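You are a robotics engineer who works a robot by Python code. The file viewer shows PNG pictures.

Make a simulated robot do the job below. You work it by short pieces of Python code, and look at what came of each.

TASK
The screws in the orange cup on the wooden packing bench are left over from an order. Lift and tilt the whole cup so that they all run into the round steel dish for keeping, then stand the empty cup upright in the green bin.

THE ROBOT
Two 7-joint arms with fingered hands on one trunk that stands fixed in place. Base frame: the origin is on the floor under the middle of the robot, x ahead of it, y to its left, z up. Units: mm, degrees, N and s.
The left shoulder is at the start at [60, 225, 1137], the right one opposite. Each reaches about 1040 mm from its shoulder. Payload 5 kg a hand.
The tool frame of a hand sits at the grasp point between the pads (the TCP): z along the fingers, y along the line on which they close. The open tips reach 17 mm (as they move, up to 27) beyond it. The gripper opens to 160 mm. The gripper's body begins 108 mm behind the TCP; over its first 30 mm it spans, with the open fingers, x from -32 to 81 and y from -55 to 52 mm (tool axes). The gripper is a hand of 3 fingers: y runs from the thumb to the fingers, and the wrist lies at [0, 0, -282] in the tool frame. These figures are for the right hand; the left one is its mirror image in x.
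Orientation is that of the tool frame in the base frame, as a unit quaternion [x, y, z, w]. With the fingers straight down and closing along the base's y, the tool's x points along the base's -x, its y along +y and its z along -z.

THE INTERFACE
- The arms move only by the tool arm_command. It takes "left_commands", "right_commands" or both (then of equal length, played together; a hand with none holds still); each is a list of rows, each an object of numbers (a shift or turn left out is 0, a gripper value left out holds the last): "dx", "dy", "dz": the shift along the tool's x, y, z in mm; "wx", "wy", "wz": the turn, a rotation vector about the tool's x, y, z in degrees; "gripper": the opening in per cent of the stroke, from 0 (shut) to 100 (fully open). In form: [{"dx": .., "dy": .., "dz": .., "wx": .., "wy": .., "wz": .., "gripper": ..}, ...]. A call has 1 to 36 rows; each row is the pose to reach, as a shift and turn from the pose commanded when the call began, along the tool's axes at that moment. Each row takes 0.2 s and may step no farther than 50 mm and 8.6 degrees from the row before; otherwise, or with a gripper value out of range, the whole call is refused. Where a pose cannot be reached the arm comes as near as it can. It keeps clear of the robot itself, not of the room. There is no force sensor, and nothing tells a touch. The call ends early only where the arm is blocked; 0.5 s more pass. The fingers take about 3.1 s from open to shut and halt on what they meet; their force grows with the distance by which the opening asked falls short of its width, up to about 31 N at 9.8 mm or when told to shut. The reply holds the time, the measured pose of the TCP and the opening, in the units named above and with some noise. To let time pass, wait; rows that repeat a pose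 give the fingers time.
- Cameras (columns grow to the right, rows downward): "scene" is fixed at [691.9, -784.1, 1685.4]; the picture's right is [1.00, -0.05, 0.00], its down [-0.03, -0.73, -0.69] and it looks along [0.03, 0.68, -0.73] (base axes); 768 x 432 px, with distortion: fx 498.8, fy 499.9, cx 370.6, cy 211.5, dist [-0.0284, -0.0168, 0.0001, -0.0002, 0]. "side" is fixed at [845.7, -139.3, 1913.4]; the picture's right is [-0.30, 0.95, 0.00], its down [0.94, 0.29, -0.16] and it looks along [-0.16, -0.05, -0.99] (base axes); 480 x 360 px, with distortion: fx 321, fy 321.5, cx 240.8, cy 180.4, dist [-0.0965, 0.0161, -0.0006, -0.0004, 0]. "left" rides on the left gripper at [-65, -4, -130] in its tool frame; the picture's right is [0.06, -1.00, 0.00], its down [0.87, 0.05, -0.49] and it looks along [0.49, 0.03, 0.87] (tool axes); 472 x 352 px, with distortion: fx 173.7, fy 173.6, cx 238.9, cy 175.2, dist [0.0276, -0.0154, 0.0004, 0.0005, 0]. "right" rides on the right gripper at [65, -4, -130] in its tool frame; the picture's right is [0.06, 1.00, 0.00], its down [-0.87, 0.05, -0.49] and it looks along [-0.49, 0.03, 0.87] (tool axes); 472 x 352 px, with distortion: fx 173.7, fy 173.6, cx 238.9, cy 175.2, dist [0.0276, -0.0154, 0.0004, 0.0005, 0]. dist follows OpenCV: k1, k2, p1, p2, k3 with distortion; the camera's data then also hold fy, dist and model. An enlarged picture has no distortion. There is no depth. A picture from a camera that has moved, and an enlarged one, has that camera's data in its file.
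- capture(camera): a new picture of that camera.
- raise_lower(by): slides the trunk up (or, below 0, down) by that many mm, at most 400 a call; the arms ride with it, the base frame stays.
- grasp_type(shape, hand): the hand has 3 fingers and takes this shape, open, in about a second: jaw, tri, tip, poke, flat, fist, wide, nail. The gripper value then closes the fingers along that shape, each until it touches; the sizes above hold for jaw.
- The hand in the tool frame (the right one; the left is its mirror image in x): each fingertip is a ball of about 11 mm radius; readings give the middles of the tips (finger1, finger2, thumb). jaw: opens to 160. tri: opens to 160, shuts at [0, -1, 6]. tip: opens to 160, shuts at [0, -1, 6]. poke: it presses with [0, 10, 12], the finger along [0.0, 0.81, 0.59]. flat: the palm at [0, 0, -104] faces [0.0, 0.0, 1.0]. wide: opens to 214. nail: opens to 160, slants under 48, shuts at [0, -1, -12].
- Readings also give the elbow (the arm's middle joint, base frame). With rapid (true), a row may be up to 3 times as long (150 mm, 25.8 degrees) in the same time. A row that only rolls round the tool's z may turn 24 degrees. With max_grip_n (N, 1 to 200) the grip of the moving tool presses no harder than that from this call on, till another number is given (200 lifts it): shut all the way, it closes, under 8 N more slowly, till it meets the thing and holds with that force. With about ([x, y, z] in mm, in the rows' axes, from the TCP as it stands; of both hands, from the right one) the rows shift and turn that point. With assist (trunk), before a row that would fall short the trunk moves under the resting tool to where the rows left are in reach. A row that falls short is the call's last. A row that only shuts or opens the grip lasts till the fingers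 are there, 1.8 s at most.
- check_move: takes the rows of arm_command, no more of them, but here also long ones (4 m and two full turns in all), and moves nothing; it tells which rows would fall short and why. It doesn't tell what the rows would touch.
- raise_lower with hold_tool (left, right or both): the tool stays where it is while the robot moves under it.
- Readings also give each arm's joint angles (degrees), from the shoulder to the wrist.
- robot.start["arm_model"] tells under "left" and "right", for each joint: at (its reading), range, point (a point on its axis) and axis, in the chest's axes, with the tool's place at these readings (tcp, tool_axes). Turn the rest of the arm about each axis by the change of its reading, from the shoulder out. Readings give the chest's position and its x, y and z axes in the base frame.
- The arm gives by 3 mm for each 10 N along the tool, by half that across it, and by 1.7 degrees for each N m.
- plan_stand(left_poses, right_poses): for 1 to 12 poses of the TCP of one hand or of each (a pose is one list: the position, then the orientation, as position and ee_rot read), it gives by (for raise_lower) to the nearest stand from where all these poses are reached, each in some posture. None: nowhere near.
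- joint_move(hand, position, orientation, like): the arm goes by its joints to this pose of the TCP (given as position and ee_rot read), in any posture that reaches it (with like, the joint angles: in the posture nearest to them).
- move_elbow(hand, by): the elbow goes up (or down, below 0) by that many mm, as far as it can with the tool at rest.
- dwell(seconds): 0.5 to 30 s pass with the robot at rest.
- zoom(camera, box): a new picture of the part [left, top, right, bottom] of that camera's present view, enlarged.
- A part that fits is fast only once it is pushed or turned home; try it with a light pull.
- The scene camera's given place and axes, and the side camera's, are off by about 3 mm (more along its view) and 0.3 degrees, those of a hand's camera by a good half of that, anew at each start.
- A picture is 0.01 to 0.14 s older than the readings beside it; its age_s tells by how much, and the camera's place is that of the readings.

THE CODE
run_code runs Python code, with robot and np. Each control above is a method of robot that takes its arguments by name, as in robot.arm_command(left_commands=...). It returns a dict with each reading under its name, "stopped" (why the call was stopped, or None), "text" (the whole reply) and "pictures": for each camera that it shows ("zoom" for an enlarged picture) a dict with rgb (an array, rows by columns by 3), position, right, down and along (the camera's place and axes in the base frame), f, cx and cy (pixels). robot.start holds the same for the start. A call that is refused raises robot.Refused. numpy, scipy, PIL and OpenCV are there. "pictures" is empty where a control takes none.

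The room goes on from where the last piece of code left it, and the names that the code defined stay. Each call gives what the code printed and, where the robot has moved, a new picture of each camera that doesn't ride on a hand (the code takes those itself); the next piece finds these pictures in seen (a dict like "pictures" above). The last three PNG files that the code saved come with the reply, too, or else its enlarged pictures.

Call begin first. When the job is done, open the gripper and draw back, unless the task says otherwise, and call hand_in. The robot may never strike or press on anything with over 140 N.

Request:
begin()

```text
The code runs in /workdir/runs/start0.
clock: 0.0
left_position: [533.3, 41.5, 1243.4]
left_ee_rot: [0.0, 1.0, 0.0, 0.0]
left_opening: 159.8
left_shape: jaw
left_fingertips: [[-14.5, 90.8, 5.9], [14.7, 91.0, 5.9], [-0.6, -91.8, 5.4]]
left_joint angles: [-36.6, 21.8, -2.5, 82.7, -48.9, 104.1, 93.8]
left_elbow: [207.7, 246.0, 1511.6]
right_position: [541.9, -431.7, 1254.9]
right_ee_rot: [0.0, 1.0, 0.001, -0.001]
right_opening: 159.7
right_shape: jaw
right_fingertips: [[14.6, 90.2, 7.4], [-14.9, 89.5, 7.3], [0.2, -91.2, 4.4]]
right_joint angles: [10.5, 9.4, 4.3, 76.9, -55.9, 109.8, -132.6]
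right_elbow: [161.5, -373.6, 1497.2]
trunk travel left (down, up): [-525.0, 65.0]
chest position: [22.1, -0.8, 1140.1]
chest axes: [[0.9998, 0.0, -0.021], [0.0, 1.0, 0.0001], [0.021, -0.0001, 0.9998]]
at 0 s; pictures: scene, side
```

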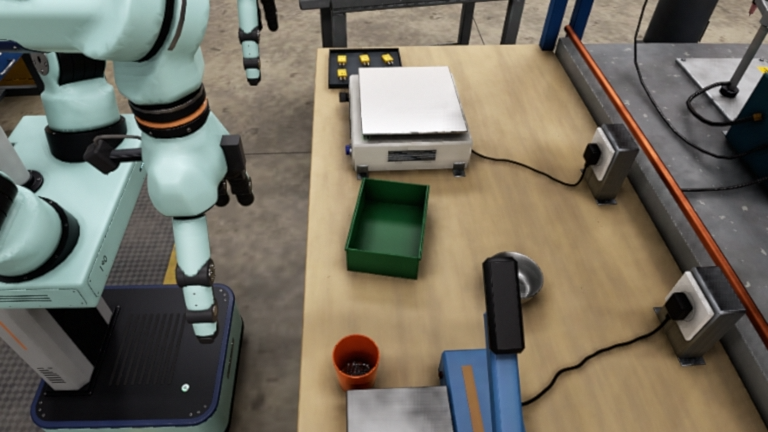

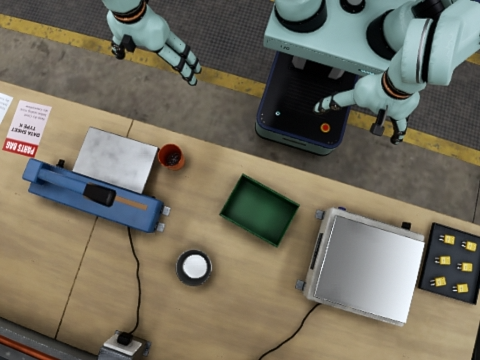

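```python
import json
print(robot.start.keys())
print(robot.start['text'])
print(json.dumps(robot.start['arm_model'],default=str)[:3000])
from PIL import Image
def save(p,name): Image.fromarray(np.asarray(p['rgb']).astype(np.uint8)).save(name)
z1=robot.zoom(camera='scene',box=[300,300,428,420])['pictures']['zoom']; save(z1,'z1.png')
z2=robot.zoom(camera='side',box=[130,120,310,300])['pictures']['zoom']; save(z2,'z2.png')
z3=robot.zoom(camera='scene',box=[320,150,580,340])['pictures']['zoom']; save(z3,'z3.png')
for z in (z1,z2,z3): print({k:(v if k!='rgb' else v.shape) for k,v in z.items()})
```

```text
dict_keys(['stopped', 'text', 'clock', 'left_position', 'left_ee_rot', 'left_opening', 'left_shape', 'left_fingertips', 'left_joint angles', 'left_elbow', 'right_position', 'right_ee_rot', 'right_opening', 'right_shape', 'right_fingertips', 'right_joint angles', 'right_elbow', 'trunk travel left (down, up)', 'chest position', 'chest axes', 'pictures', 'arm_model'])
clock: 0.0
left_position: [533.3, 41.5, 1243.4]
left_ee_rot: [0.0, 1.0, 0.0, 0.0]
left_opening: 159.8
left_shape: jaw
left_fingertips: [[-14.5, 90.8, 5.9], [14.7, 91.0, 5.9], [-0.6, -91.8, 5.4]]
left_joint angles: [-36.6, 21.8, -2.5, 82.7, -48.9, 104.1, 93.8]
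left_elbow: [207.7, 246.0, 1511.6]
right_position: [541.9, -431.7, 1254.9]
right_ee_rot: [0.0, 1.0, 0.001, -0.001]
right_opening: 159.7
right_shape: jaw
right_fingertips: [[14.6, 90.2, 7.4], [-14.9, 89.5, 7.3], [0.2, -91.2, 4.4]]
right_joint angles: [10.5, 9.4, 4.3, 76.9, -55.9, 109.8, -132.6]
right_elbow: [161.5, -373.6, 1497.2]
trunk travel left (down, up): [-525.0, 65.0]
chest position: [22.1, -0.8, 1140.1]
chest axes: [[0.9998, 0.0, -0.021], [0.0, 1.0, 0.0001], [0.021, -0.0001, 0.9998]]
{"left": {"at": [-36.6, 21.83, -2.53, 82.72, -48.89, 104.11, 93.84], "range": [[-129.0, 129.0], [-84.0, 118.0], [-147.0, 147.0], [2.0, 147.0], [-164.0, 164.0], [-164.0, 164.0], [-172.0, 172.0]], "point": [[39.5, 166.3, -163.8], [36.2, 224.9, -3.4], [69.7, 238.2, 111.5], [178.2, 245.3, 373.8], [276.0, 185.3, 407.6], [469.0, 42.5, 399.6], [471.9, 42.4, 329.7]], "axis": [[-0.0198, 0.343, 0.9392], [0.6018, 0.7542, -0.2628], [-0.2786, -0.1101, -0.9541], [0.5682, 0.782, -0.2561], [-0.8034, 0.5945, 0.0332], [0.0379, 0.8646, 0.5011], [-0.0416, 0.0013, 0.9992]], "slides": [false, false, false, false, false, false, false], "tcp": [480.7, 42.1, 118.1], "tool_axes": [[-0.9992, 0.0009, -0.0416], [0.001, 1.0, -0.0013], [0.0416, -0.0013, -0.9992]]}, "right": {"at": [10.46, 9.39, 4.27, 76.89, -55.95, 109.83, -132.56], "range": [[-129.0, 129.0], [-84.0, 118.0], [-147.0, 147.0], [2.0, 147.0], [-164.0, 164.0], [-164.0, 164.0], [-172.0, 172.0]], "point": [[39.5, -166.2, -163.8], [36.2, -224.7, -3.4], [53.2, -268.9, 107.4], [131.2, -373.5, 359.5], [239.9, -401.1, 400.9], [478.0, -431.1, 411.6], [480.9, -431.1, 341.7]], "axis": [[0.0198, 0.3428, -0.9392], [0.1744, 0.9238, 0.3409], [0.1411, -0.3661, 0.9198], [0.1013, 0.9296, 0.3544], [0.9912, -0.125, 0.0447], [0.6065, 0.637, -0.4759], [0.0408, -0.0001, -0.9992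]], "slides": [false, false, false, false, false, false, false], "tcp": [489.5, -431.2, 130.1], "tool_axes": [[-0.9992, 0.0014, -0.0408], [0.0014, 1.0, 0.0], [0.0408, -0.0001, -0.9992]]}}
{'position': array([ 691.9, -784.1, 1685.4]), 'right': array([ 0.9989, -0.0465,  0.    ]), 'down': array([-0.0338, -0.7274, -0.6853]), 'along': array([ 0.0318,  0.6846, -0.7282]), 'f': 1796.1, 'cx': 407.7, 'cy': -318.4, 'age_s': 0.09, 'rgb': (435, 768, 3)}
{'position': array([ 845.7, -139.3, 1913.4]), 'right': array([-0.2983,  0.9545,  0.    ]), 'down': array([ 0.9415,  0.2942, -0.1644]), 'along': array([-0.1569, -0.049 , -0.9864]), 'f': 626.2, 'cx': 281.9, 'cy': 119.2, 'age_s': 0.037, 'rgb': (358, 480, 3)}
{'position': array([ 691.9, -784.1, 1685.4]), 'right': array([ 0.9989, -0.0465,  0.    ]), 'down': array([-0.0338, -0.7274, -0.6853]), 'along': array([ 0.0318,  0.6846, -0.7282]), 'f': 1136.2, 'cx': 201.1, 'cy': 140.6, 'age_s': 0.09, 'rgb': (435, 768, 3)}
at 0 s; pictures: z1.png, z2.png, z3.png
```

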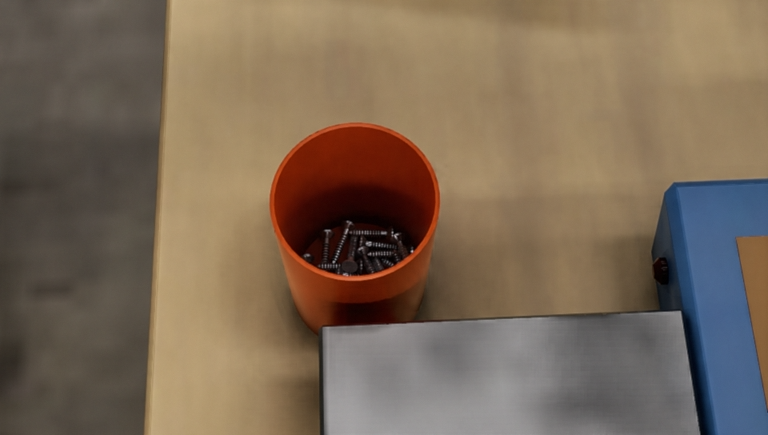

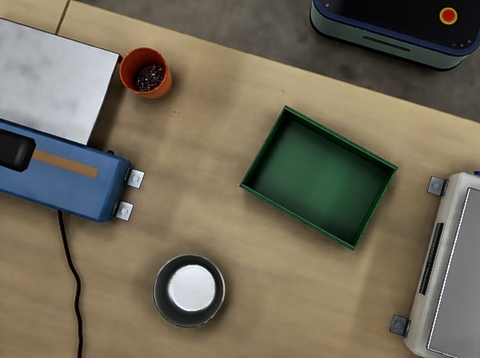

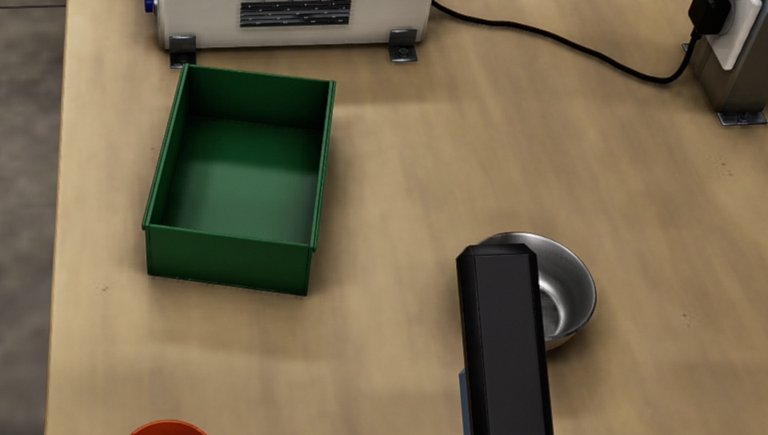

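```python
import cv2
from scipy.spatial.transform import Rotation as R
from scipy.optimize import least_squares
np.set_printoptions(precision=1,suppress=True)
def ray(p,u,v):
    if 'dist' in p and p['dist'] is not None:
        K=np.array([[p['f'],0,p['cx']],[0,p.get('fy',p['f']),p['cy']],[0,0,1]])
        x,y=cv2.undistortPoints(np.array([[[u,v]]],float),K,np.array(p['dist'],float))[0,0]
    else: x,y=(u-p['cx'])/p['f'],(v-p['cy'])/p['f']
    d=x*np.array(p['right'])+y*np.array(p['down'])+np.array(p['along'])
    return np.array(p['position'],float),d/np.linalg.norm(d)
def onz(p,u,v,z):
    o,d=ray(p,u,v); return o+d*(z-o[2])/d[2]
def tri(*obs):
    A=np.zeros((3,3));b=np.zeros(3);rs=[]
    for p,u,v in obs:
        o,d=ray(p,u,v);M=np.eye(3)-np.outer(d,d);A+=M;b+=M@o;rs.append((o,M))
    X=np.linalg.solve(A,b); return X,np.array([np.linalg.norm(M@(X-o)) for o,M in rs])
def proj(p,X):
    X=np.atleast_2d(X)-np.array(p['position'])
    c=np.stack([X@np.array(p['right']),X@np.array(p['down']),X@np.array(p['along'])],1)
    if 'dist' in p and p['dist'] is not None:
        K=np.array([[p['f'],0,p['cx']],[0,p.get('fy',p['f']),p['cy']],[0,0,1]])
        return cv2.projectPoints(c,np.zeros(3),np.zeros(3),K,np.array(p['dist'],float))[0][:,0]
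    return np.stack([c[:,0]/c[:,2]*p['f']+p['cx'],c[:,1]/c[:,2]*p['f']+p['cy']],1)
def zoom(cam,box,name=None):
    z=robot.zoom(camera=cam,box=box)['pictures']['zoom']
    if name: save(z,name)
    return z
print({k:(v if k!='rgb' else v.shape) for k,v in robot.start['pictures']['side'].items()})
zc=zoom('side',[132,127,212,187],'zc.png')
zd=zoom('side',[155,237,235,297],'zd.png')
zb=zoom('side',[200,165,320,255],'zb.png')
```

```text
{'position': array([ 845.7, -139.3, 1913.4]), 'right': array([-0.3,  1. ,  0. ]), 'down': array([ 0.9,  0.3, -0.2]), 'along': array([-0.2, -0. , -1. ]), 'f': 321.0, 'cx': 240.8, 'cy': 180.4, 'fy': 321.5, 'dist': array([-0.1,  0. , -0. , -0. ,  0. ]), 'model': 'radial', 'age_s': 0.037, 'rgb': (360, 480, 3)}
at 0 s; pictures: zc.png, zd.png, zb.png
```

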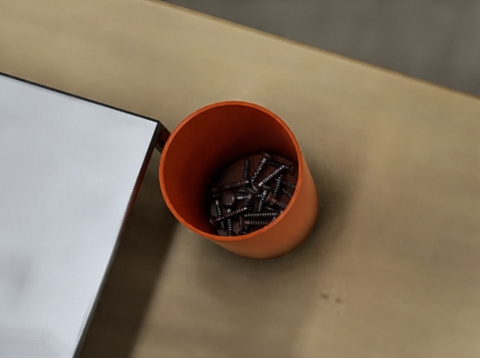

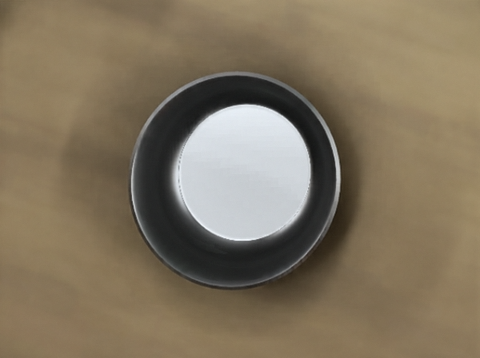

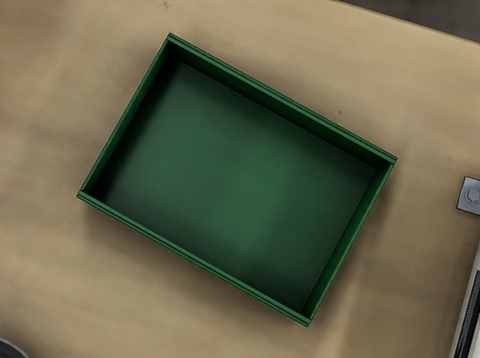

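```python
def fitcircle(obs,x0):
    def res(x):
        r=[]
        for p,pts in obs:
            for u,v in pts:
                P=onz(p,u,v,x[2]); r.append(np.hypot(P[0]-x[0],P[1]-x[1])-x[3])
        return r
    s=least_squares(res,x0); return s.x,np.array(s.fun)
print('cup rim',fitcircle([(z1,[(270,202),(440,200),(356,123),(355,280),(295,147),(414,146)]),(zc,[(159,170),(303,171),(232,100),(230,241)])],[660,-380,900,38]))
print('dish rim',fitcircle([(z3,[(597,292),(520,232),(570,249),(574,331)]),(zd,[(130,181),(341,181),(236,71),(235,290)])],[950,-220,850,55]))
for n,a,b in [('bin near-left',(143,227),(169,33)),('bin far-left',(185,64),(397,158)),('bin far right',(336,81),(308,326)),('bin near right',(316,249),(77,196))]:
    print(n,tri((z3,*a),(zb,*b)))
print('shelf corner',tri((z1,322,327),(zc,160,122)))
print('table marks',tri((z3,104,288),(zc,330,297)), tri((z3,153,149),(zb,339,112)))
print('bin floor corner',tri((z3,196,115+0),(zb,378,167)))
zs=zoom('scene',[330,230,590,432],'zs.png')
zt=zoom('side',[10,110,190,245],'zt.png')
```

```text
cup rim (array([ 686. , -414.7,  967.4,   36.8]), array([-0.4,  0.2,  0. , -0.4, -0.2, -0.5,  0.1,  0.3,  0.6,  0.2]))
dish rim (array([ 984.7, -244.2,  927.5,   54.6]), array([ 0.9, -1. ,  0.7, -0.5, -0.5,  0.1,  0.6, -0.3]))
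bin near-left (array([ 670.8, -189.2,  950.7]), array([0.5, 0.5]))
bin far-left (array([712.3,   4.9, 953. ]), array([1.1, 1.1]))
bin far right (array([852.2, -24.6, 952.5]), array([0.8, 0.8]))
bin near right (array([ 811.5, -218.4,  950.2]), array([0.5, 0.5]))
shelf corner (array([ 670.3, -463.5,  951.5]), array([0.6, 0.6]))
table marks (array([ 694.5, -326.1, 1047.1]), array([47.9, 47.9])) (array([679.9, -40.2, 884.7]), array([0.3, 0.3]))
bin floor corner (array([718.6,   0.9, 889.1]), array([4.8, 4.8]))
at 0 s; pictures: zs.png, zt.png
```

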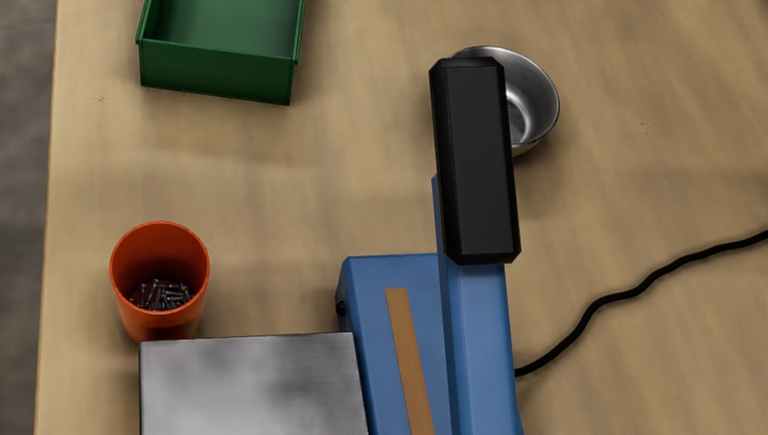

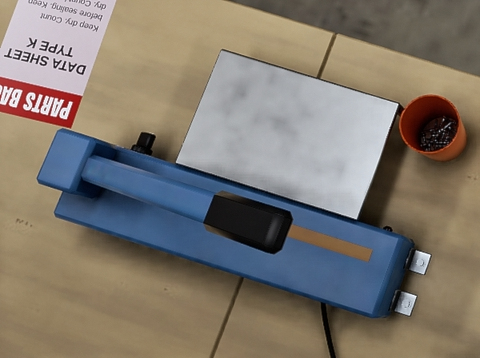

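```python
print('shelf corner2',tri((zs,353,333),(zt,358,219)))
print('sealer body corner L',tri((zs,347,257),(zt,406,237)))
print('strip corner',tri((zs,386,289),(zt,372,249)),tri((zs,406,288),(zt,369,262)))
print('handle far top',tri((zs,440,60),(zt,291,214)),tri((zs,495,58),(zt,280,250)))
print('handle near',tri((zs,457,263),(zt,214,196)),tri((zs,512,260),(zt,205,223)))
print('bin bottom corners by z'); 
for z in (875,880,885): print(z,onz(z3,148,274,z),onz(z3,306,295,z))
for z in (875,880,885): print('edge',z,onz(z3,47,430,z),onz(z3,65,10,z),onz(z2,80,2,z),onz(z2,478,122,z))
cr=robot.capture(camera='right')['pictures']['right']; save(cr,'cr.png')
cl=robot.capture(camera='left')['pictures']['left']; save(cl,'cl.png')
zh=zoom('scene',[0,0,400,400],'zh.png')
```

```text
shelf corner2 (array([ 821.8, -463.5,  950.1]), array([1.2, 1.2]))
sealer body corner L (array([ 826. , -402. ,  945.7]), array([2.3, 2.3]))
strip corner (array([ 850.6, -433.4,  954.2]), array([0.8, 0.8])) (array([ 866.2, -432.2,  951.7]), array([0.6, 0.6]))
handle far top (array([ 843.4, -429.7, 1222.3]), array([2.5, 2.5])) (array([ 875.2, -428.3, 1220.2]), array([2., 2.]))
handle near (array([ 845.1, -525.2, 1171.2]), array([1.3, 1.3])) (array([ 872.9, -524.3, 1170.8]), array([0.3, 0.3]))
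bin bottom corners by z
875 [ 673.  -181.4  875. ] [ 809.7 -210.4  875. ]
880 [ 673.1 -185.2  880. ] [ 809.  -213.9  880. ]
885 [ 673.2 -188.9  885. ] [ 808.3 -217.5  885. ]
edge 875 [ 591.1 -330.2  875. ] [587.1 181.5 875. ] [ 588.2 -586.8  875. ] [586.8 125.  875. ]
edge 880 [ 591.7 -333.   880. ] [587.8 175.5 880. ] [ 589.5 -584.6  880. ] [588.1 123.7 880. ]
edge 885 [ 592.3 -335.8  885. ] [588.4 169.6 885. ] [ 590.7 -582.5  885. ] [589.3 122.4 885. ]
at 0 s; pictures: cr.png, cl.png, zh.png
```

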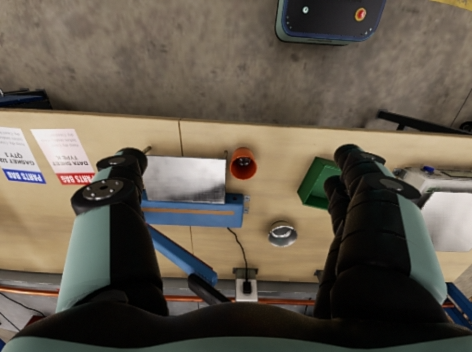

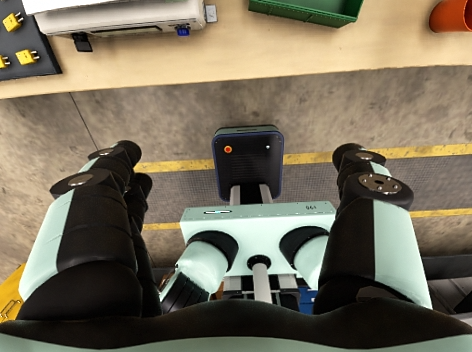

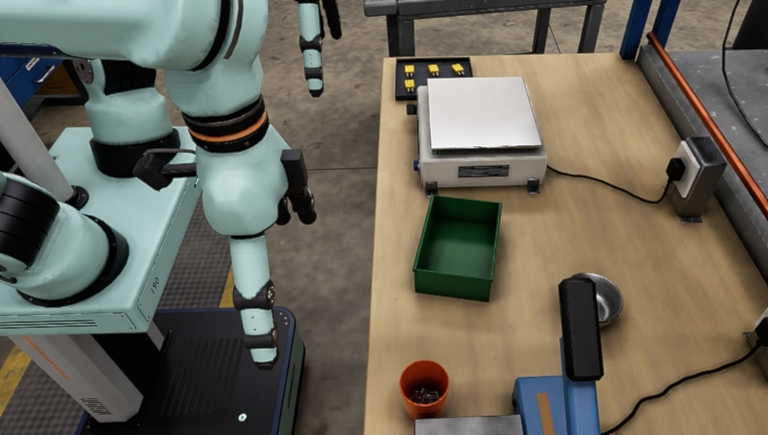

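```python
S={'last':robot.start}
def upd(r):
    S['last']={**S['last'],**{k:v for k,v in r.items() if k!='pictures'}}; return r
def pose(h='right'):
    r=S['last']; return np.array(r[h+'_position'],float),R.from_quat(r[h+'_ee_rot'])
def rows_for(h,poses,grip=None,base=None):
    p0,R0=base if base is not None else pose(h); rows=[]
    for i,(p,Rm) in enumerate(poses):
        d=R0.inv().apply(np.array(p)-p0); w=(R0.inv()*Rm).as_rotvec(degrees=True)
        row=dict(dx=float(d[0]),dy=float(d[1]),dz=float(d[2]),wx=float(w[0]),wy=float(w[1]),wz=float(w[2]))
        if grip is not None: row['gripper']=float(grip)
        rows.append(row)
    return rows
def interp(p0,R0,p1,R1,step=25,astep=5,ease=True):
    p1=np.array(p1,float); w=(R0.inv()*R1).as_rotvec()
    n=max(1,int(np.ceil(max(np.linalg.norm(p1-p0)/step,np.degrees(np.linalg.norm(w))/astep)*(1.3 if ease else 1))))
    out=[]
    for i in range(1,n+1):
        t=i/n
        if ease: t=0.5*t+0.5*(3*t*t-2*t**3)
        out.append((p0+(p1-p0)*t,R0*R.from_rotvec(w*t)))
    return out
def show(h='right'):
    r=S['last']; p,Rm=pose(h)
    print(h,'p',p,'z',np.round(Rm.apply([0,0,1]),3).tolist(),'x',np.round(Rm.apply([1,0,0]),3).tolist(),'open',r[h+'_opening'],'q',r[h+'_joint angles'],'elbow',r[h+'_elbow'],'chest',r['chest position'],'t',r['clock'],'stopped',r['stopped'])
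def play(h,poses,grip=None,**kw):
    for i in range(0,len(poses),36):
        r=upd(robot.arm_command(**{h+'_commands':rows_for(h,poses[i:i+36],grip)},**kw))
        if r['stopped']: print('STOPPED',r['text']); return r
    return r
def goto(h,p,Rm=None,step=25,astep=5,grip=None,**kw):
    p0,R0=pose(h); r=play(h,interp(p0,R0,p,R0 if Rm is None else Rm,step,astep),grip,**kw); show(h); return r
def handR(az,pitch,roll=0):
    # tool z: azimuth az, pitch down; roll 0 = camera (tool x) on top; roll about tool z
    a,b=np.radians([az,pitch]); z=np.array([np.cos(a)*np.cos(b),np.sin(a)*np.cos(b),-np.sin(b)])
    x=np.array([np.cos(a)*np.sin(b),np.sin(a)*np.sin(b),np.cos(b)])
    return R.from_matrix(np.stack([x,np.cross(z,x),z],1))*R.from_euler('z',roll,degrees=True)
def cap(cam,name=None,scale=2):
    p=robot.capture(camera=cam)['pictures'][cam]
    if name: Image.fromarray(cv2.resize(np.asarray(p['rgb']).astype(np.uint8),None,fx=scale,fy=scale,interpolation=cv2.INTER_CUBIC)).save(name)
    return p
p0,R0=pose('left')
print(robot.check_move(left_commands=rows_for('left',interp(p0,R0,[480,380,1250],R0,40)))['text'])
r=goto('left',[480,380,1250],step=35)
print(r['text'])
```

```text
every row is in reach
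left fingertips at the last pose, as now bent (base frame): [[493.0, 472.0, 1241.0], [463.0, 472.0, 1241.0], [477.0, 289.0, 1242.0]]
left p [ 479.4  382.3 1246.3] z [-0.002, 0.0, -1.0] x [-1.0, 0.0, 0.002] open 159.8 q [-14.6, -0.8, -16.0, 93.2, -52.9, 104.0, 56.7] elbow [95.9, 368.0, 1514.1] chest [24.7, -1.3, 1142.1] t 3.7 stopped None
clock: 3.7
left_position: [479.4, 382.3, 1246.3]
left_ee_rot: [0.0, 1.0, 0.0, -0.001]
left_opening: 159.8
left_shape: jaw
left_fingertips: [[-14.5, 90.8, 5.9], [14.7, 91.0, 5.9], [-0.6, -91.8, 5.4]]
left_joint angles: [-14.6, -0.8, -16.0, 93.2, -52.9, 104.0, 56.7]
left_elbow: [95.9, 368.0, 1514.1]
right_position: [541.3, -430.3, 1253.7]
right_ee_rot: [0.0, 1.0, 0.001, -0.002]
right_opening: 159.7
right_shape: jaw
right_fingertips: [[14.6, 90.2, 7.4], [-14.9, 89.5, 7.3], [0.2, -91.2, 4.4]]
right_joint angles: [10.5, 9.2, 4.4, 77.3, -55.9, 109.7, -132.3]
right_elbow: [161.5, -373.6, 1497.2]
left joints allow a turn about the tool's z of: [220.0, -110.0]
trunk travel left (down, up): [-525.0, 65.0]
chest position: [24.7, -1.3, 1142.1]
chest axes: [[0.9998, 0.0, -0.0209], [0.0, 1.0, 0.0], [0.0209, 0.0, 0.9998]]
at 4 s; pictures: scene, side
```

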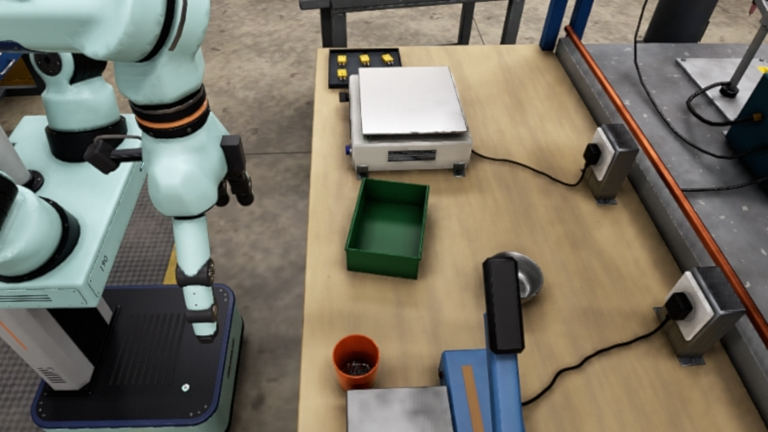

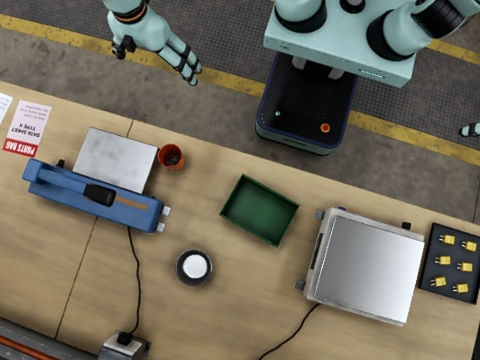

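```python
AM=robot.start['arm_model']
def fk(h,q):
    m=AM[h]; T=np.eye(4); pts=[]
    for i in range(7):
        P=np.array(m['point'][i]); a=np.array(m['axis'][i]); a=a/np.linalg.norm(a)
        pts.append((T@np.r_[P,1])[:3])
        Ri=R.from_rotvec(a*np.radians(q[i]-m['at'][i])).as_matrix(); Ti=np.eye(4); Ti[:3,:3]=Ri; Ti[:3,3]=P-Ri@P
        T=T@Ti
    p=(T@np.r_[m['tcp'],1])[:3]; Rm=T[:3,:3]@np.array(m['tool_axes']).T
    return p,Rm,np.array(pts)
# effective chest frame from the start readings
p,Rm,_=fk('right',robot.start['right_joint angles'])
RC=R.from_quat(robot.start['right_ee_rot']).as_matrix()@Rm.T; PC=np.array(robot.start['right_position'])-RC@p
print(PC,R.from_matrix(RC).as_rotvec(degrees=True))
def fkb(h,q,dz=0):
    p,Rm,pts=fk(h,q); o=PC+[0,0,dz]; return RC@p+o,R.from_matrix(RC@Rm),pts@RC.T+o
print(fkb('left',S['last']['left_joint angles'])[0],S['last']['left_position'])
def ik(h,p,Rm,q0,dz=0,w=0.02):
    lo,hi=np.array(AM[h]['range']).T
    def res(q):
        a,b,_=fkb(h,q,dz); return np.r_[a-p,(b.inv()*Rm).as_rotvec(degrees=True)*5,w*(q-q0)]
    s=least_squares(res,np.clip(q0,lo+1,hi-1),bounds=(lo,hi)); return s.x,np.linalg.norm(s.fun[:6])
q=np.array(S['last']['right_joint angles'],float); q[6]=90
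way=[([560,-330,1150],handR(-45,60)),([600,-330,1030],handR(-45,35)),([686,-415,940],handR(-45,35)),([686,-400,1050],handR(-45,35)),([800,-310,1050],handR(0,35)),([970,-300,1020],handR(15,35)),([970,-290,1000],handR(15,25,-70)),([970,-285,980],handR(15,12,-140)),([970,-285,980],handR(15,10,-170)),([970,-300,1020],handR(15,35)),([762,-107,1050],handR(30,35)),([762,-107,940],handR(30,35))]
for dz in (0,-150):
  qq=q.copy()
  for p,Rm in way:
    qq,e=ik('right',np.array(p,float),Rm,qq,dz); print(dz,p,qq,round(e,1),'elbow',fkb('right',qq,dz)[2][3],'wrist',fkb('right',qq,dz)[2][5])
```

```text
[  47.    -0.7 1146.7] [0.1 2.5 0. ]
[ 479.   380.8 1248.2] [479.4, 382.3, 1246.3]
0 [560, -330, 1150] [  0.6   3.1  14.  118.6 -75.3  67.3 158. ] 0.0 elbow [ 151.1 -354.5 1517.7] wrist [ 460.3 -230.5 1394. ]
0 [600, -330, 1030] [  42.9   48.3   69.4  135.1 -164.   128.2  172. ] 1.8 elbow [ 338.1 -486.3 1313.9] wrist [ 437.8 -167.2 1193.4]
0 [686, -415, 940] [  48.8   55.4   60.2  118.5 -164.   105.5  172. ] 19.8 elbow [ 336.3 -518.6 1254.5] wrist [ 536.3 -256.8 1121.2]
0 [686, -400, 1050] [  48.2   46.5   68.1  120.3 -157.4  108.4  168.8] 0.0 elbow [ 314.8 -505.  1317.4] wrist [ 522.7 -236.9 1211.6]
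0 [800, -310, 1050] [  56.8   58.2   79.   110.  -143.8   62.3  141.1] 0.0 elbow [ 306.2 -547.8 1237.1] wrist [ 569.2 -310.1 1211.6]
0 [970, -300, 1020] [  39.7   76.4   83.1   65.1 -116.7   49.4   89.3] 0.0 elbow [ 409.2 -463.2 1143. ] wrist [ 747.  -359.8 1181.5]
0 [970, -290, 1000] [  41.4   70.    64.3   73.  -121.7   22.4   52.5] 0.0 elbow [ 394.5 -480.4 1170.9] wrist [ 723.4 -356.2 1119.1]
0 [970, -285, 980] [  48.    83.8   75.1   76.2 -164.    18.1    8. ] 0.0 elbow [ 377.4 -492.8 1072.5] wrist [ 703.8 -356.3 1038.7]
0 [970, -285, 980] [  49.2   88.    79.8   76.2 -164.    18.2  -28. ] 0.0 elbow [ 372.8 -489.6 1045.7] wrist [ 702.  -356.8 1029. ]
0 [970, -300, 1020] [  36.3   95.7  117.1   65.1 -149.3   73.4   69.5] 0.0 elbow [ 425.2 -414.5 1041. ] wrist [ 747.1 -359.9 1181.5]
0 [762, -107, 1050] [  45.3   98.2  108.2  112.8 -155.    92.8   86.5] 0.0 elbow [ 387.5 -451.8 1003.7] wrist [ 562.2 -222.5 1211.5]
0 [762, -107, 940] [  51.7  108.8  100.8  113.5 -160.6   84.    85.1] 0.0 elbow [ 345.8 -442.6  925.3] wrist [ 562.2 -222.5 1101.5]
-150 [560, -330, 1150] [ -2.6  -0.2  17.6  98.8 -74.6  91.3 133.8] 0.0 elbow [ 126.7 -351.1 1372.4] wrist [ 460.3 -230.5 1394. ]
-150 [600, -330, 1030] [  45.5   23.3   77.9  126.7 -130.7  105.5  172. ] 0.0 elbow [ 233.8 -437.9 1299.6] wrist [ 436.8 -166.9 1191.6]
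-150 [686, -415, 940] [  48.1   37.4   66.1  118.6 -146.    98.1  172. ] 0.0 elbow [ 285.8 -488.7 1220.4] wrist [ 522.7 -251.9 1101.6]
-150 [686, -400, 1050] [  47.8   29.3   74.3  111.3 -134.4   99.   160.7] 0.0 elbow [ 255.  -463.6 1268.1] wrist [ 522.7 -236.9 1211.6]
-150 [800, -310, 1050] [  54.7   46.3   87.9  101.2 -122.8   65.   127.5] 0.0 elbow [ 287.2 -522.9 1172.3] wrist [ 569.2 -310.1 1211.6]
-150 [970, -300, 1020] [  32.7   66.1   86.4   55.9 -108.9   60.8   79.2] 0.0 elbow [ 415.9 -436.7 1077.7] wrist [ 747.  -359.8 1181.5]
-150 [970, -290, 1000] [  39.7   65.4   80.    69.3 -110.1   40.2   28.8] 0.0 elbow [ 392.5 -473.9 1064.8] wrist [ 723.4 -356.2 1119.1]
-150 [970, -285, 980] [  43.8   65.2   70.7   78.1 -142.4   19.     5.2] 0.0 elbow [ 376.9 -495.  1053.3] wrist [ 703.8 -356.3 1038.7]
-150 [970, -285, 980] [  43.4   63.6   66.8   78.7 -157.4   16.4   -6.1] 0.0 elbow [ 375.9 -494.  1062.3] wrist [ 702.  -356.8 1029. ]
-150 [970, -300, 1020] [  32.5   71.6   97.6   55.9 -121.6   68.3   75.8] 0.0 elbow [ 425.3 -431.5 1048.6] wrist [ 747.1 -359.9 1181.5]
-150 [762, -107, 1050] [  42.5   68.1  103.3  104.  -126.7   79.1   99.9] 0.0 elbow [ 382.7 -487.7 1057.3] wrist [ 562.2 -222.5 1211.6]
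-150 [762, -107, 940] [  47.2   77.3   96.8  111.3 -136.6   73.8  104.9] 0.0 elbow [ 377.2 -501.7  982.6] wrist [ 562.2 -222.5 1101.6]
at 4 s; pictures: none, as the robot has not moved
```

```python
rng=np.random.default_rng(0)
lo,hi=np.array(AM['right']['range']).T
def best(p,Rm,dz,n=6):
    out=[]
    for k in range(n):
        q0=np.array([20,30,30,110,-100,70,130.])+rng.normal(0,1,7)*[25,25,35,10,40,20,30]
        def res(q):
            a,b,_=fkb('right',q,dz); m=np.maximum(0,45-np.minimum(q-lo,hi-q))
            return np.r_[a-p,(b.inv()*Rm).as_rotvec(degrees=True)*5,0.05*m]
        s=least_squares(res,np.clip(q0,lo+1,hi-1),bounds=(lo,hi),max_nfev=40)
        if np.linalg.norm(s.fun[:6])<2: out.append((np.minimum(s.x-lo,hi-s.x).min(),s.x))
    out.sort(key=lambda t:-t[0]); return out[:2]
import time
t=time.time()
for az in (-55,-70):
  for ph in (35,42):
    for dz in (50,-100,-250):
        for m,qq in best(np.array([686,-415,942.]),handR(az,ph),dz,3)[:1]:
            print(az,ph,dz,round(m),qq,fkb('right',qq,dz)[2][3])
print(time.time()-t)
```

```text
-55 35 50 33 [-43.   74.  -65.  113.9  60.4 -14.9 108. ] [ 396.4  -31.8 1356.4]
-55 35 -100 32 [-55.7  68.6 -84.  114.7  22.9   5.9 127. ] [ 331.5   -3.2 1269.1]
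-55 35 -250 13 [  41.5   33.7   70.1  106.4 -141.7  112.7  158.8] [ 288.1 -457.7 1150. ]
-55 42 50 35 [-42.6  72.  -68.1 112.3  32.6  -3.9 127. ] [ 395.8  -42.5 1369.2]
-55 42 -100 7 [  45.9   49.    69.2  111.4 -151.6  114.4  165.1] [ 330.4 -499.2 1205. ]
-55 42 -250 18 [  43.1   34.5   73.5  101.5 -135.3  112.1  153.6] [ 287.1 -463.6 1145.4]
-70 35 50 23 [-47.6  95.4 -83.  103.1  34.7  21.7 138.2] [ 381.9   41.9 1237.9]
-70 35 -100 0 [  31.5   48.9   54.   103.8 -154.8  126.4  172. ] [ 374.5 -441.1 1218.7]
-70 35 -250 10 [  23.9   33.4   50.4   95.6 -138.   120.8  162. ] [ 322.3 -402.2 1164.1]
-70 42 50 31 [-45.4  87.3 -80.3 102.5  34.1  23.1 132.2] [ 394.2   13.7 1285.7]
-70 42 -100 1 [  34.7   48.3   58.5  101.6 -147.2  121.7  170.6] [ 363.7 -453.8 1220.2]
-70 42 -250 14 [  27.8   34.2   56.3   91.7 -133.9  120.6  157.6] [ 319.7 -415.3 1157.5]
3.5240111351013184
at 4 s; pictures: none, as the robot has not moved
```

```python
r=upd(robot.raise_lower(by=-230,hold_tool='both')); print(r['text'])
p0,R0=pose('right')
poses=[(p0,R0*R.from_euler('z',a,degrees=True)) for a in np.linspace(0,170,15)[1:]]
print(robot.check_move(right_commands=rows_for('right',poses))['text'])
r=play('right',poses,grip=58); show(); print(r['right_fingertips'])
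```

```text
clock: 6.0
left_position: [481.6, 381.7, 1248.2]
left_ee_rot: [0.0, 1.0, 0.0, 0.0]
left_opening: 159.8
left_shape: jaw
left_fingertips: [[-14.5, 90.8, 5.9], [14.7, 91.0, 5.9], [-0.6, -91.8, 5.4]]
left_joint angles: [-18.6, 3.2, -15.6, 70.7, -68.8, 133.0, 38.4]
left_elbow: [123.5, 354.0, 1400.9]
right_position: [542.3, -430.3, 1253.9]
right_ee_rot: [0.0, 1.0, 0.001, -0.002]
right_opening: 159.8
right_shape: jaw
right_fingertips: [[14.8, 89.7, 5.5], [-16.0, 90.3, 5.7], [0.2, -91.2, 4.4]]
right_joint angles: [1.4, 15.5, -0.8, 49.9, -79.0, 144.9, -158.3]
right_elbow: [205.2, -357.5, 1377.8]
right hand out of reach, approached as far as the arm can: row 1
trunk travel left (down, up): [-411.0, 179.0]
chest position: [21.1, -1.2, 1026.8]
chest axes: [[0.9998, 0.0, -0.0213], [0.0, 1.0, 0.0], [0.0213, 0.0, 0.9998]]
every row is in reach
right fingertips at the last pose, as now bent (base frame): [[570.0, -517.0, 1247.0], [540.0, -522.0, 1247.0], [524.0, -340.0, 1248.0]]
right p [ 539.9 -430.4 1252.8] z [-0.01, -0.003, -1.0] x [0.985, 0.173, -0.01] open 93.2 q [-4.6, 15.7, -10.2, 50.1, -75.4, 143.9, 10.7] elbow [205.8, -346.2, 1380.7] chest [20.8, -1.2, 1027.1] t 9.9 stopped None
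[[15.3, 57.0, 6.7], [-14.2, 57.9, 6.3], [0.5, -58.3, 5.1]]
at 10 s; pictures: scene, side
```

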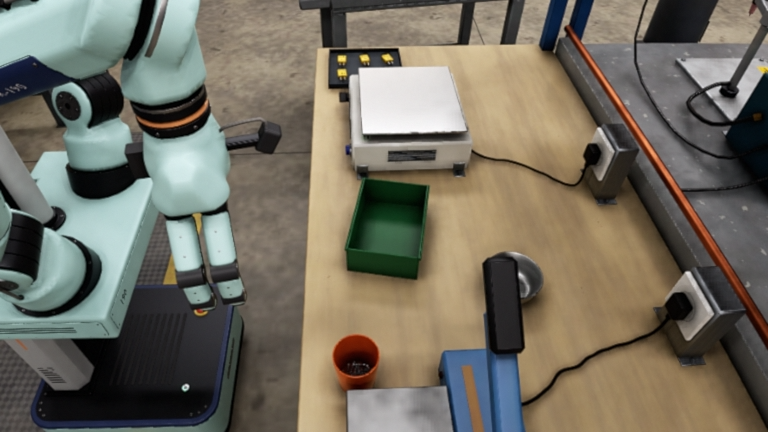

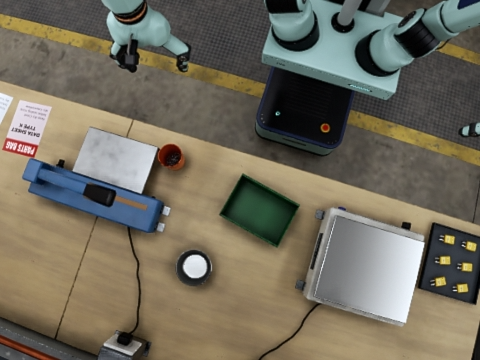

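```python
RG=handR(-55,38)
p0,R0=pose()
poses=interp(p0,R0,[600,-330,1130],handR(-25,50),30,6)
print(len(poses),robot.check_move(right_commands=rows_for('right',poses))['text'])
poses2=poses[1::2]+interp(*poses[-1],[620,-330,1060],RG,30,8)+interp(np.array([620,-330,1060.]),RG,[683,-411,947],RG,60,8)
print(len(poses2),robot.check_move(right_commands=rows_for('right',poses2))['text'])
zh=zoom('scene',[120,90,320,320],'zh.png')
zh2=zoom('side',[90,0,210,90],'zh2.png')
```

```text
12 every row is in reach
right fingertips at the last pose, as now bent (base frame): [[591.0, -388.0, 1136.0], [570.0, -378.0, 1116.0], [629.0, -278.0, 1127.0]]
16 every row is in reach
right fingertips at the last pose, as now bent (base frame): [[647.0, -455.0, 956.0], [637.0, -440.0, 932.0], [737.0, -380.0, 946.0]]
at 10 s; pictures: scene, side, zh.png, zh2.png
```

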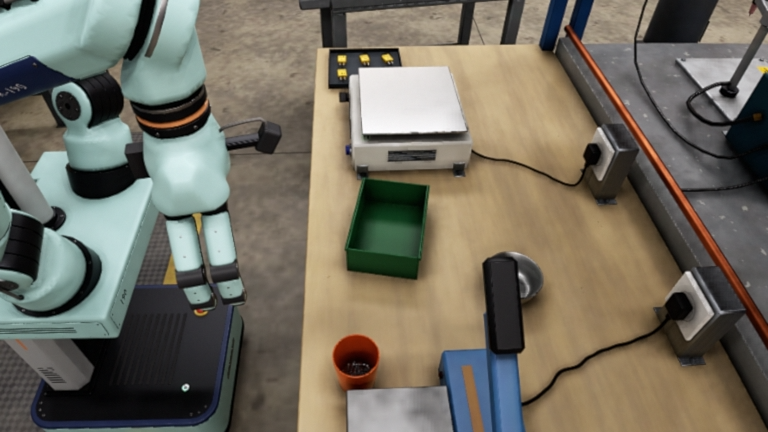

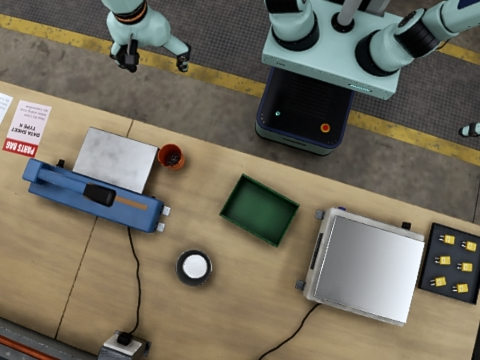

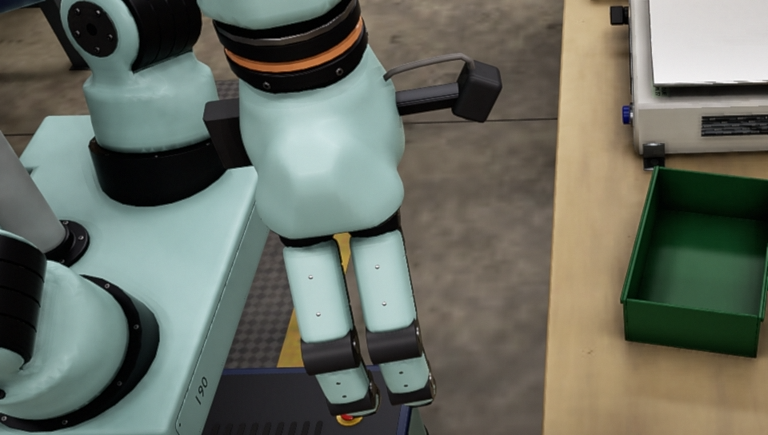

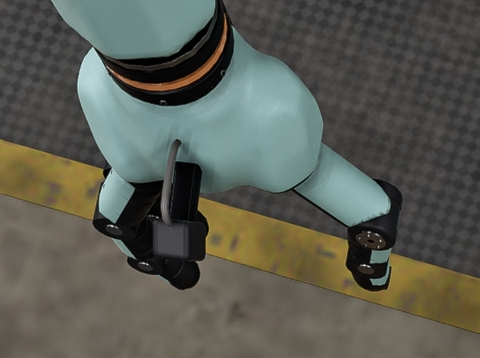

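```python
p0,R0=pose()
for n,a,b in [('mid joint',(421,338),(113,230)),('distal joint',(433,388),(143,266)),('cam',(485,78),(172,238))]:
    X,e=tri((zh,*a),(zh2,*b)); print(n,R0.inv().apply(X-p0),e)
def onplane(p,u,v,P,nrm):
    o,d=ray(p,u,v); return o+d*((P-o)@nrm)/(d@nrm)
for uv in [(371,238),(367,268),(399,235)]:
    print('thumb',R0.inv().apply(onplane(zh2,*uv,p0+R0.apply([12,0,0]),R0.apply([1,0,0]))-p0))
r=goto('right',[600,-330,1130],handR(-25,50),30,6)
r=goto('right',[620,-330,1050],RG,25,5)
c1=cap('right','c1.png')
```

```text
mid joint [ 27.9  75.  -58.1] [1. 1.]
distal joint [ 26.   74.9 -14.8] [1.4 1.4]
cam [  78.5   -1.6 -153.2] [1.2 1.2]
thumb [ 12.  -68.7 -56.2]
thumb [ 12.  -59.9 -21.2]
thumb [ 12.  -85.7 -63.1]
right p [ 601.8 -329.  1130.6] z [0.587, -0.268, -0.764] x [0.69, -0.328, 0.645] open 93.3 q [-10.9, -3.7, 2.8, 114.0, -72.3, 57.8, 137.7] elbow [73.7, -358.2, 1401.5] chest [20.9, -1.2, 1027.1] t 13.3 stopped None
right p [ 618.2 -331.  1049. ] z [0.45, -0.654, -0.609] x [0.35, -0.498, 0.794] open 93.3 q [27.6, 25.2, 58.1, 117.2, -127.0, 108.9, 174.3] elbow [243.3, -400.7, 1335.1] chest [20.9, -1.2, 1027.3] t 17.3 stopped None
at 17 s; pictures: scene, side, c1.png
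```

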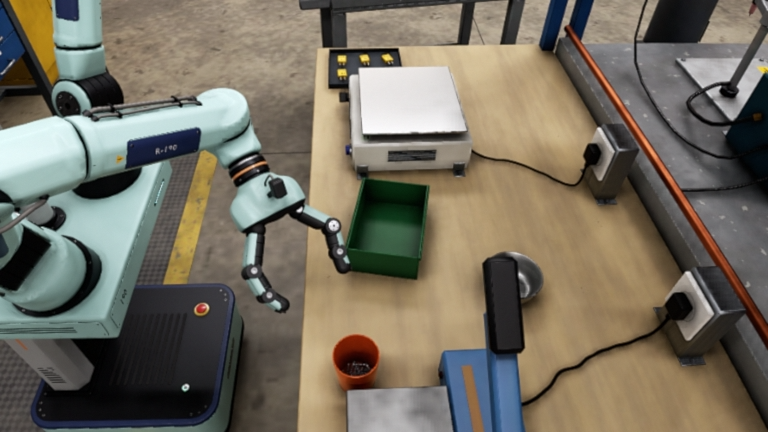

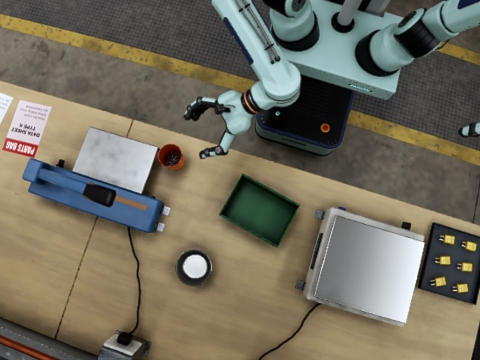

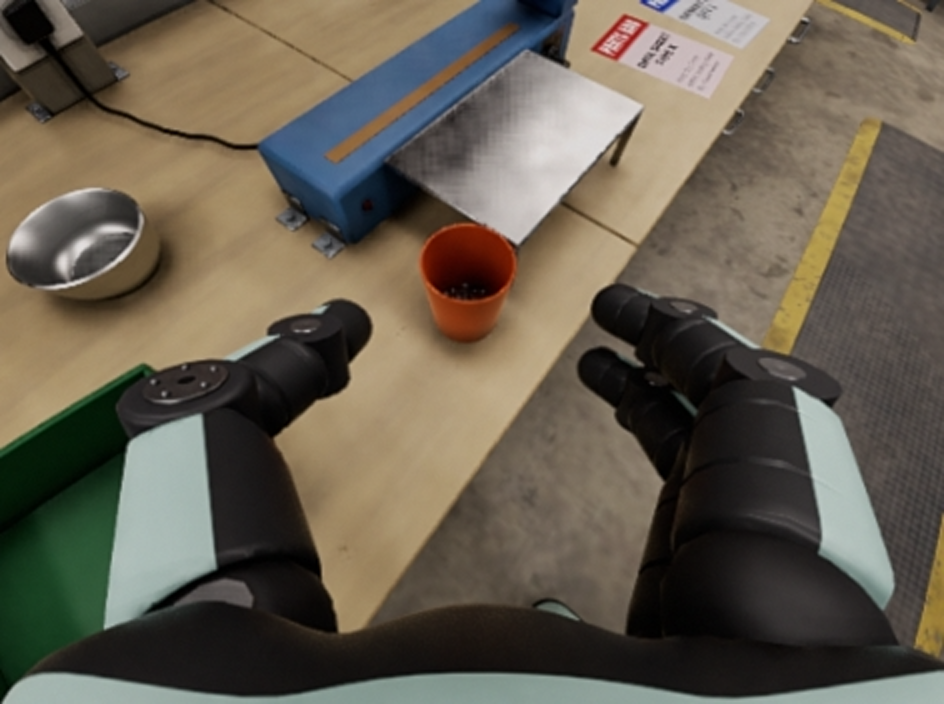

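```python
r=upd(robot.raise_lower(by=-130,hold_tool='right')); print(r['stopped']); show(); show('left')
r=goto('right',[625,-335,1035],RG,15,3)
h1=zoom('right',[194,100,274,180],'h1.png')
h2=zoom('right',[0,80,100,160],'h2.png')
```

```text
None
right p [ 619.  -330.3 1050.5] z [0.453, -0.65, -0.61] x [0.351, -0.499, 0.792] open 93.3 q [24.8, 17.0, 60.5, 102.9, -120.4, 112.9, 154.8] elbow [198.6, -378.8, 1238.3] chest [18.6, -0.1, 898.7] t 19.8 stopped None
left p [ 478.8  381.1 1116.4] z [0.0, 0.0, -1.0] x [-1.0, 0.0, 0.0] open 159.8 q [-17.5, 3.5, -14.6, 70.5, -68.7, 132.7, 38.4] elbow [122.9, 352.4, 1272.4] chest [18.6, -0.1, 898.7] t 19.8 stopped None
right p [ 627.4 -335.  1034.2] z [0.45, -0.649, -0.614] x [0.351, -0.504, 0.789] open 93.3 q [25.6, 18.4, 60.1, 103.7, -120.9, 111.4, 156.8] elbow [208.3, -380.6, 1230.6] chest [18.6, -0.1, 898.7] t 20.7 stopped None
at 21 s; pictures: scene, side, h1.png, h2.png
```

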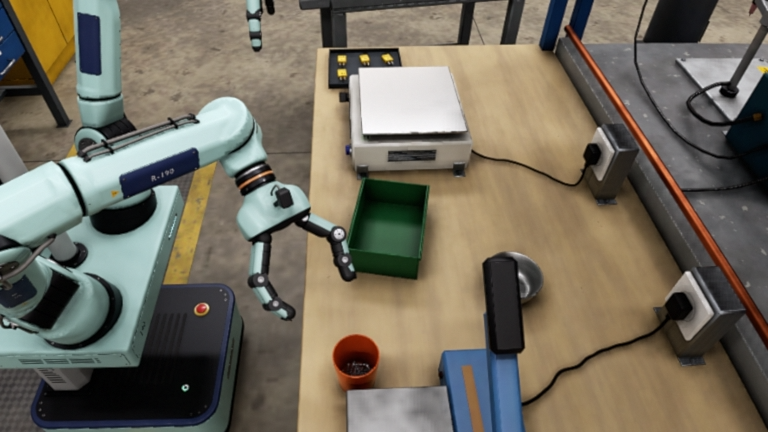

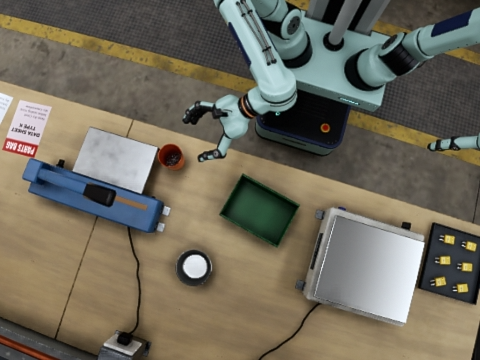

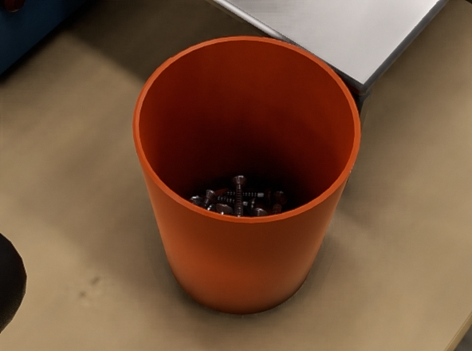

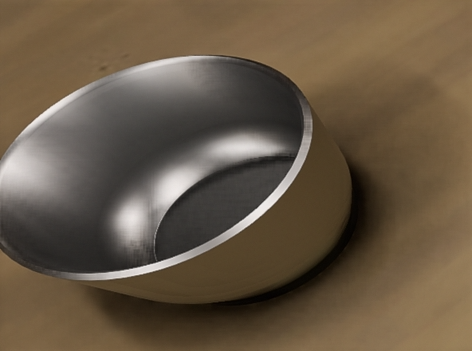

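```python
cup_h=[(133,125),(361,130),(243,36),(243,222),(170,57),(325,64),(165,192),(330,194)]
cup_s=[(z1,[(270,202),(440,200),(356,123),(355,280),(295,147),(414,146)]),(zc,[(159,170),(303,171),(232,100),(230,241)])]
print(fitcircle([(h1,cup_h)]+cup_s,[686,-415,967,37]))
for z in (964,967,970):
    P=np.array([onz(h1,u,v,z) for u,v in cup_h]); s=least_squares(lambda x:np.hypot(P[:,0]-x[0],P[:,1]-x[1])-x[2],[686,-415,37]); print(z,s.x)
for z in (880,883,886): print('foot',z,[np.round(np.hypot(*(onz(h1,u,v,z)[:2]-[686,-415])),1) for u,v in [(243,314),(200,302),(288,299)]],np.hypot(*(onz(zc,262,259,z)[:2]-[686,-415])))
print('shelf corner',tri((h1,364,85),(z1,322,327),(zc,160,122)))
print('mark',tri((h1,95,281),(zc,338,300)),tri((h1,81,295),(zc,324,296)))
dish_h=[(205,54),(312,122),(100,280),(0,248),(0,160),(100,79),(240,232),(295,180)]
print(fitcircle([(h2,dish_h),(z3,[(597,292),(520,232),(570,249),(574,331)]),(zd,[(130,181),(341,181),(236,71),(235,290)])],[985,-244,927,55]))
print('dish floor',fitcircle([(h2,[(156,245),(175,200),(225,168),(280,156)]),(zd,[(178,172),(311,172),(245,104),(244,240)])],[985,-244,887,35]))
```

```text
(array([ 684.8, -412.3,  960. ,   37.3]), array([ 0.1, -0. , -1.9,  1.2, -0.8, -1.5,  1.1,  0.6, -1.6,  1.2,  1.4,
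       -1.9, -0. ,  1.1,  4.2, -4.2,  2.2, -1.3]))
964 [ 682.4 -408.4   36.3]
967 [ 681.1 -406.5   35.8]
970 [ 679.8 -404.6   35.3]
foot 880 [np.float64(37.2), np.float64(36.4), np.float64(35.6)] 28.954356950961273
foot 883 [np.float64(38.5), np.float64(37.5), np.float64(36.6)] 29.55016709857614
foot 886 [np.float64(39.8), np.float64(38.7), np.float64(37.7)] 30.159059246426583
shelf corner (array([ 669.3, -462.6,  945.9]), array([2.1, 1.8, 2.6]))
mark (array([ 722.3, -360.8,  874. ]), array([0.7, 0.7])) (array([ 723. , -360.9,  873.5]), array([7.4, 7.4]))
(array([ 985.6, -240.9,  918.9,   55.7]), array([-1.7, -1. ,  0.8,  0.2, -0.8, -1.8,  0.3,  0.2,  2.4,  1.7,  3.9,
       -2.2,  3.1, -4.6,  1.2, -1.7]))
dish floor (array([ 985. , -243.3,  880.1,   35.8]), array([ 2.2,  1.5, -1.6, -2.6,  2.7, -2.2,  0.3, -0.3]))
at 21 s; pictures: none, as the robot has not moved
```

```python
zt_=RG.apply([0,0,1])
r=goto('right',np.array([681.3,-407.1,941.7])-65*zt_,RG,12,3)
upd(robot.dwell(seconds=0.6)); show()
h3=zoom('right',[185,95,295,205],'h3.png')
c1=cap('right','c1.png')
h4=zoom('scene',[260,250,420,410],'h4.png')
```

```text
right p [ 649.9 -364.4  982.4] z [0.451, -0.641, -0.622] x [0.36, -0.507, 0.783] open 93.3 q [30.6, 22.0, 59.5, 106.5, -122.6, 104.8, 162.8] elbow [222.7, -405.8, 1217.3] chest [18.6, -0.0, 898.7] t 22.7 stopped None
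right p [ 649.8 -364.4  982.5] z [0.452, -0.639, -0.622] x [0.359, -0.508, 0.783] open 93.3 q [30.6, 22.0, 59.5, 106.5, -122.6, 104.8, 162.8] elbow [222.1, -404.7, 1216.2] chest [18.6, -0.1, 898.7] t 23.3 stopped None
at 23 s; pictures: scene, side, h3.png, c1.png, h4.png
```

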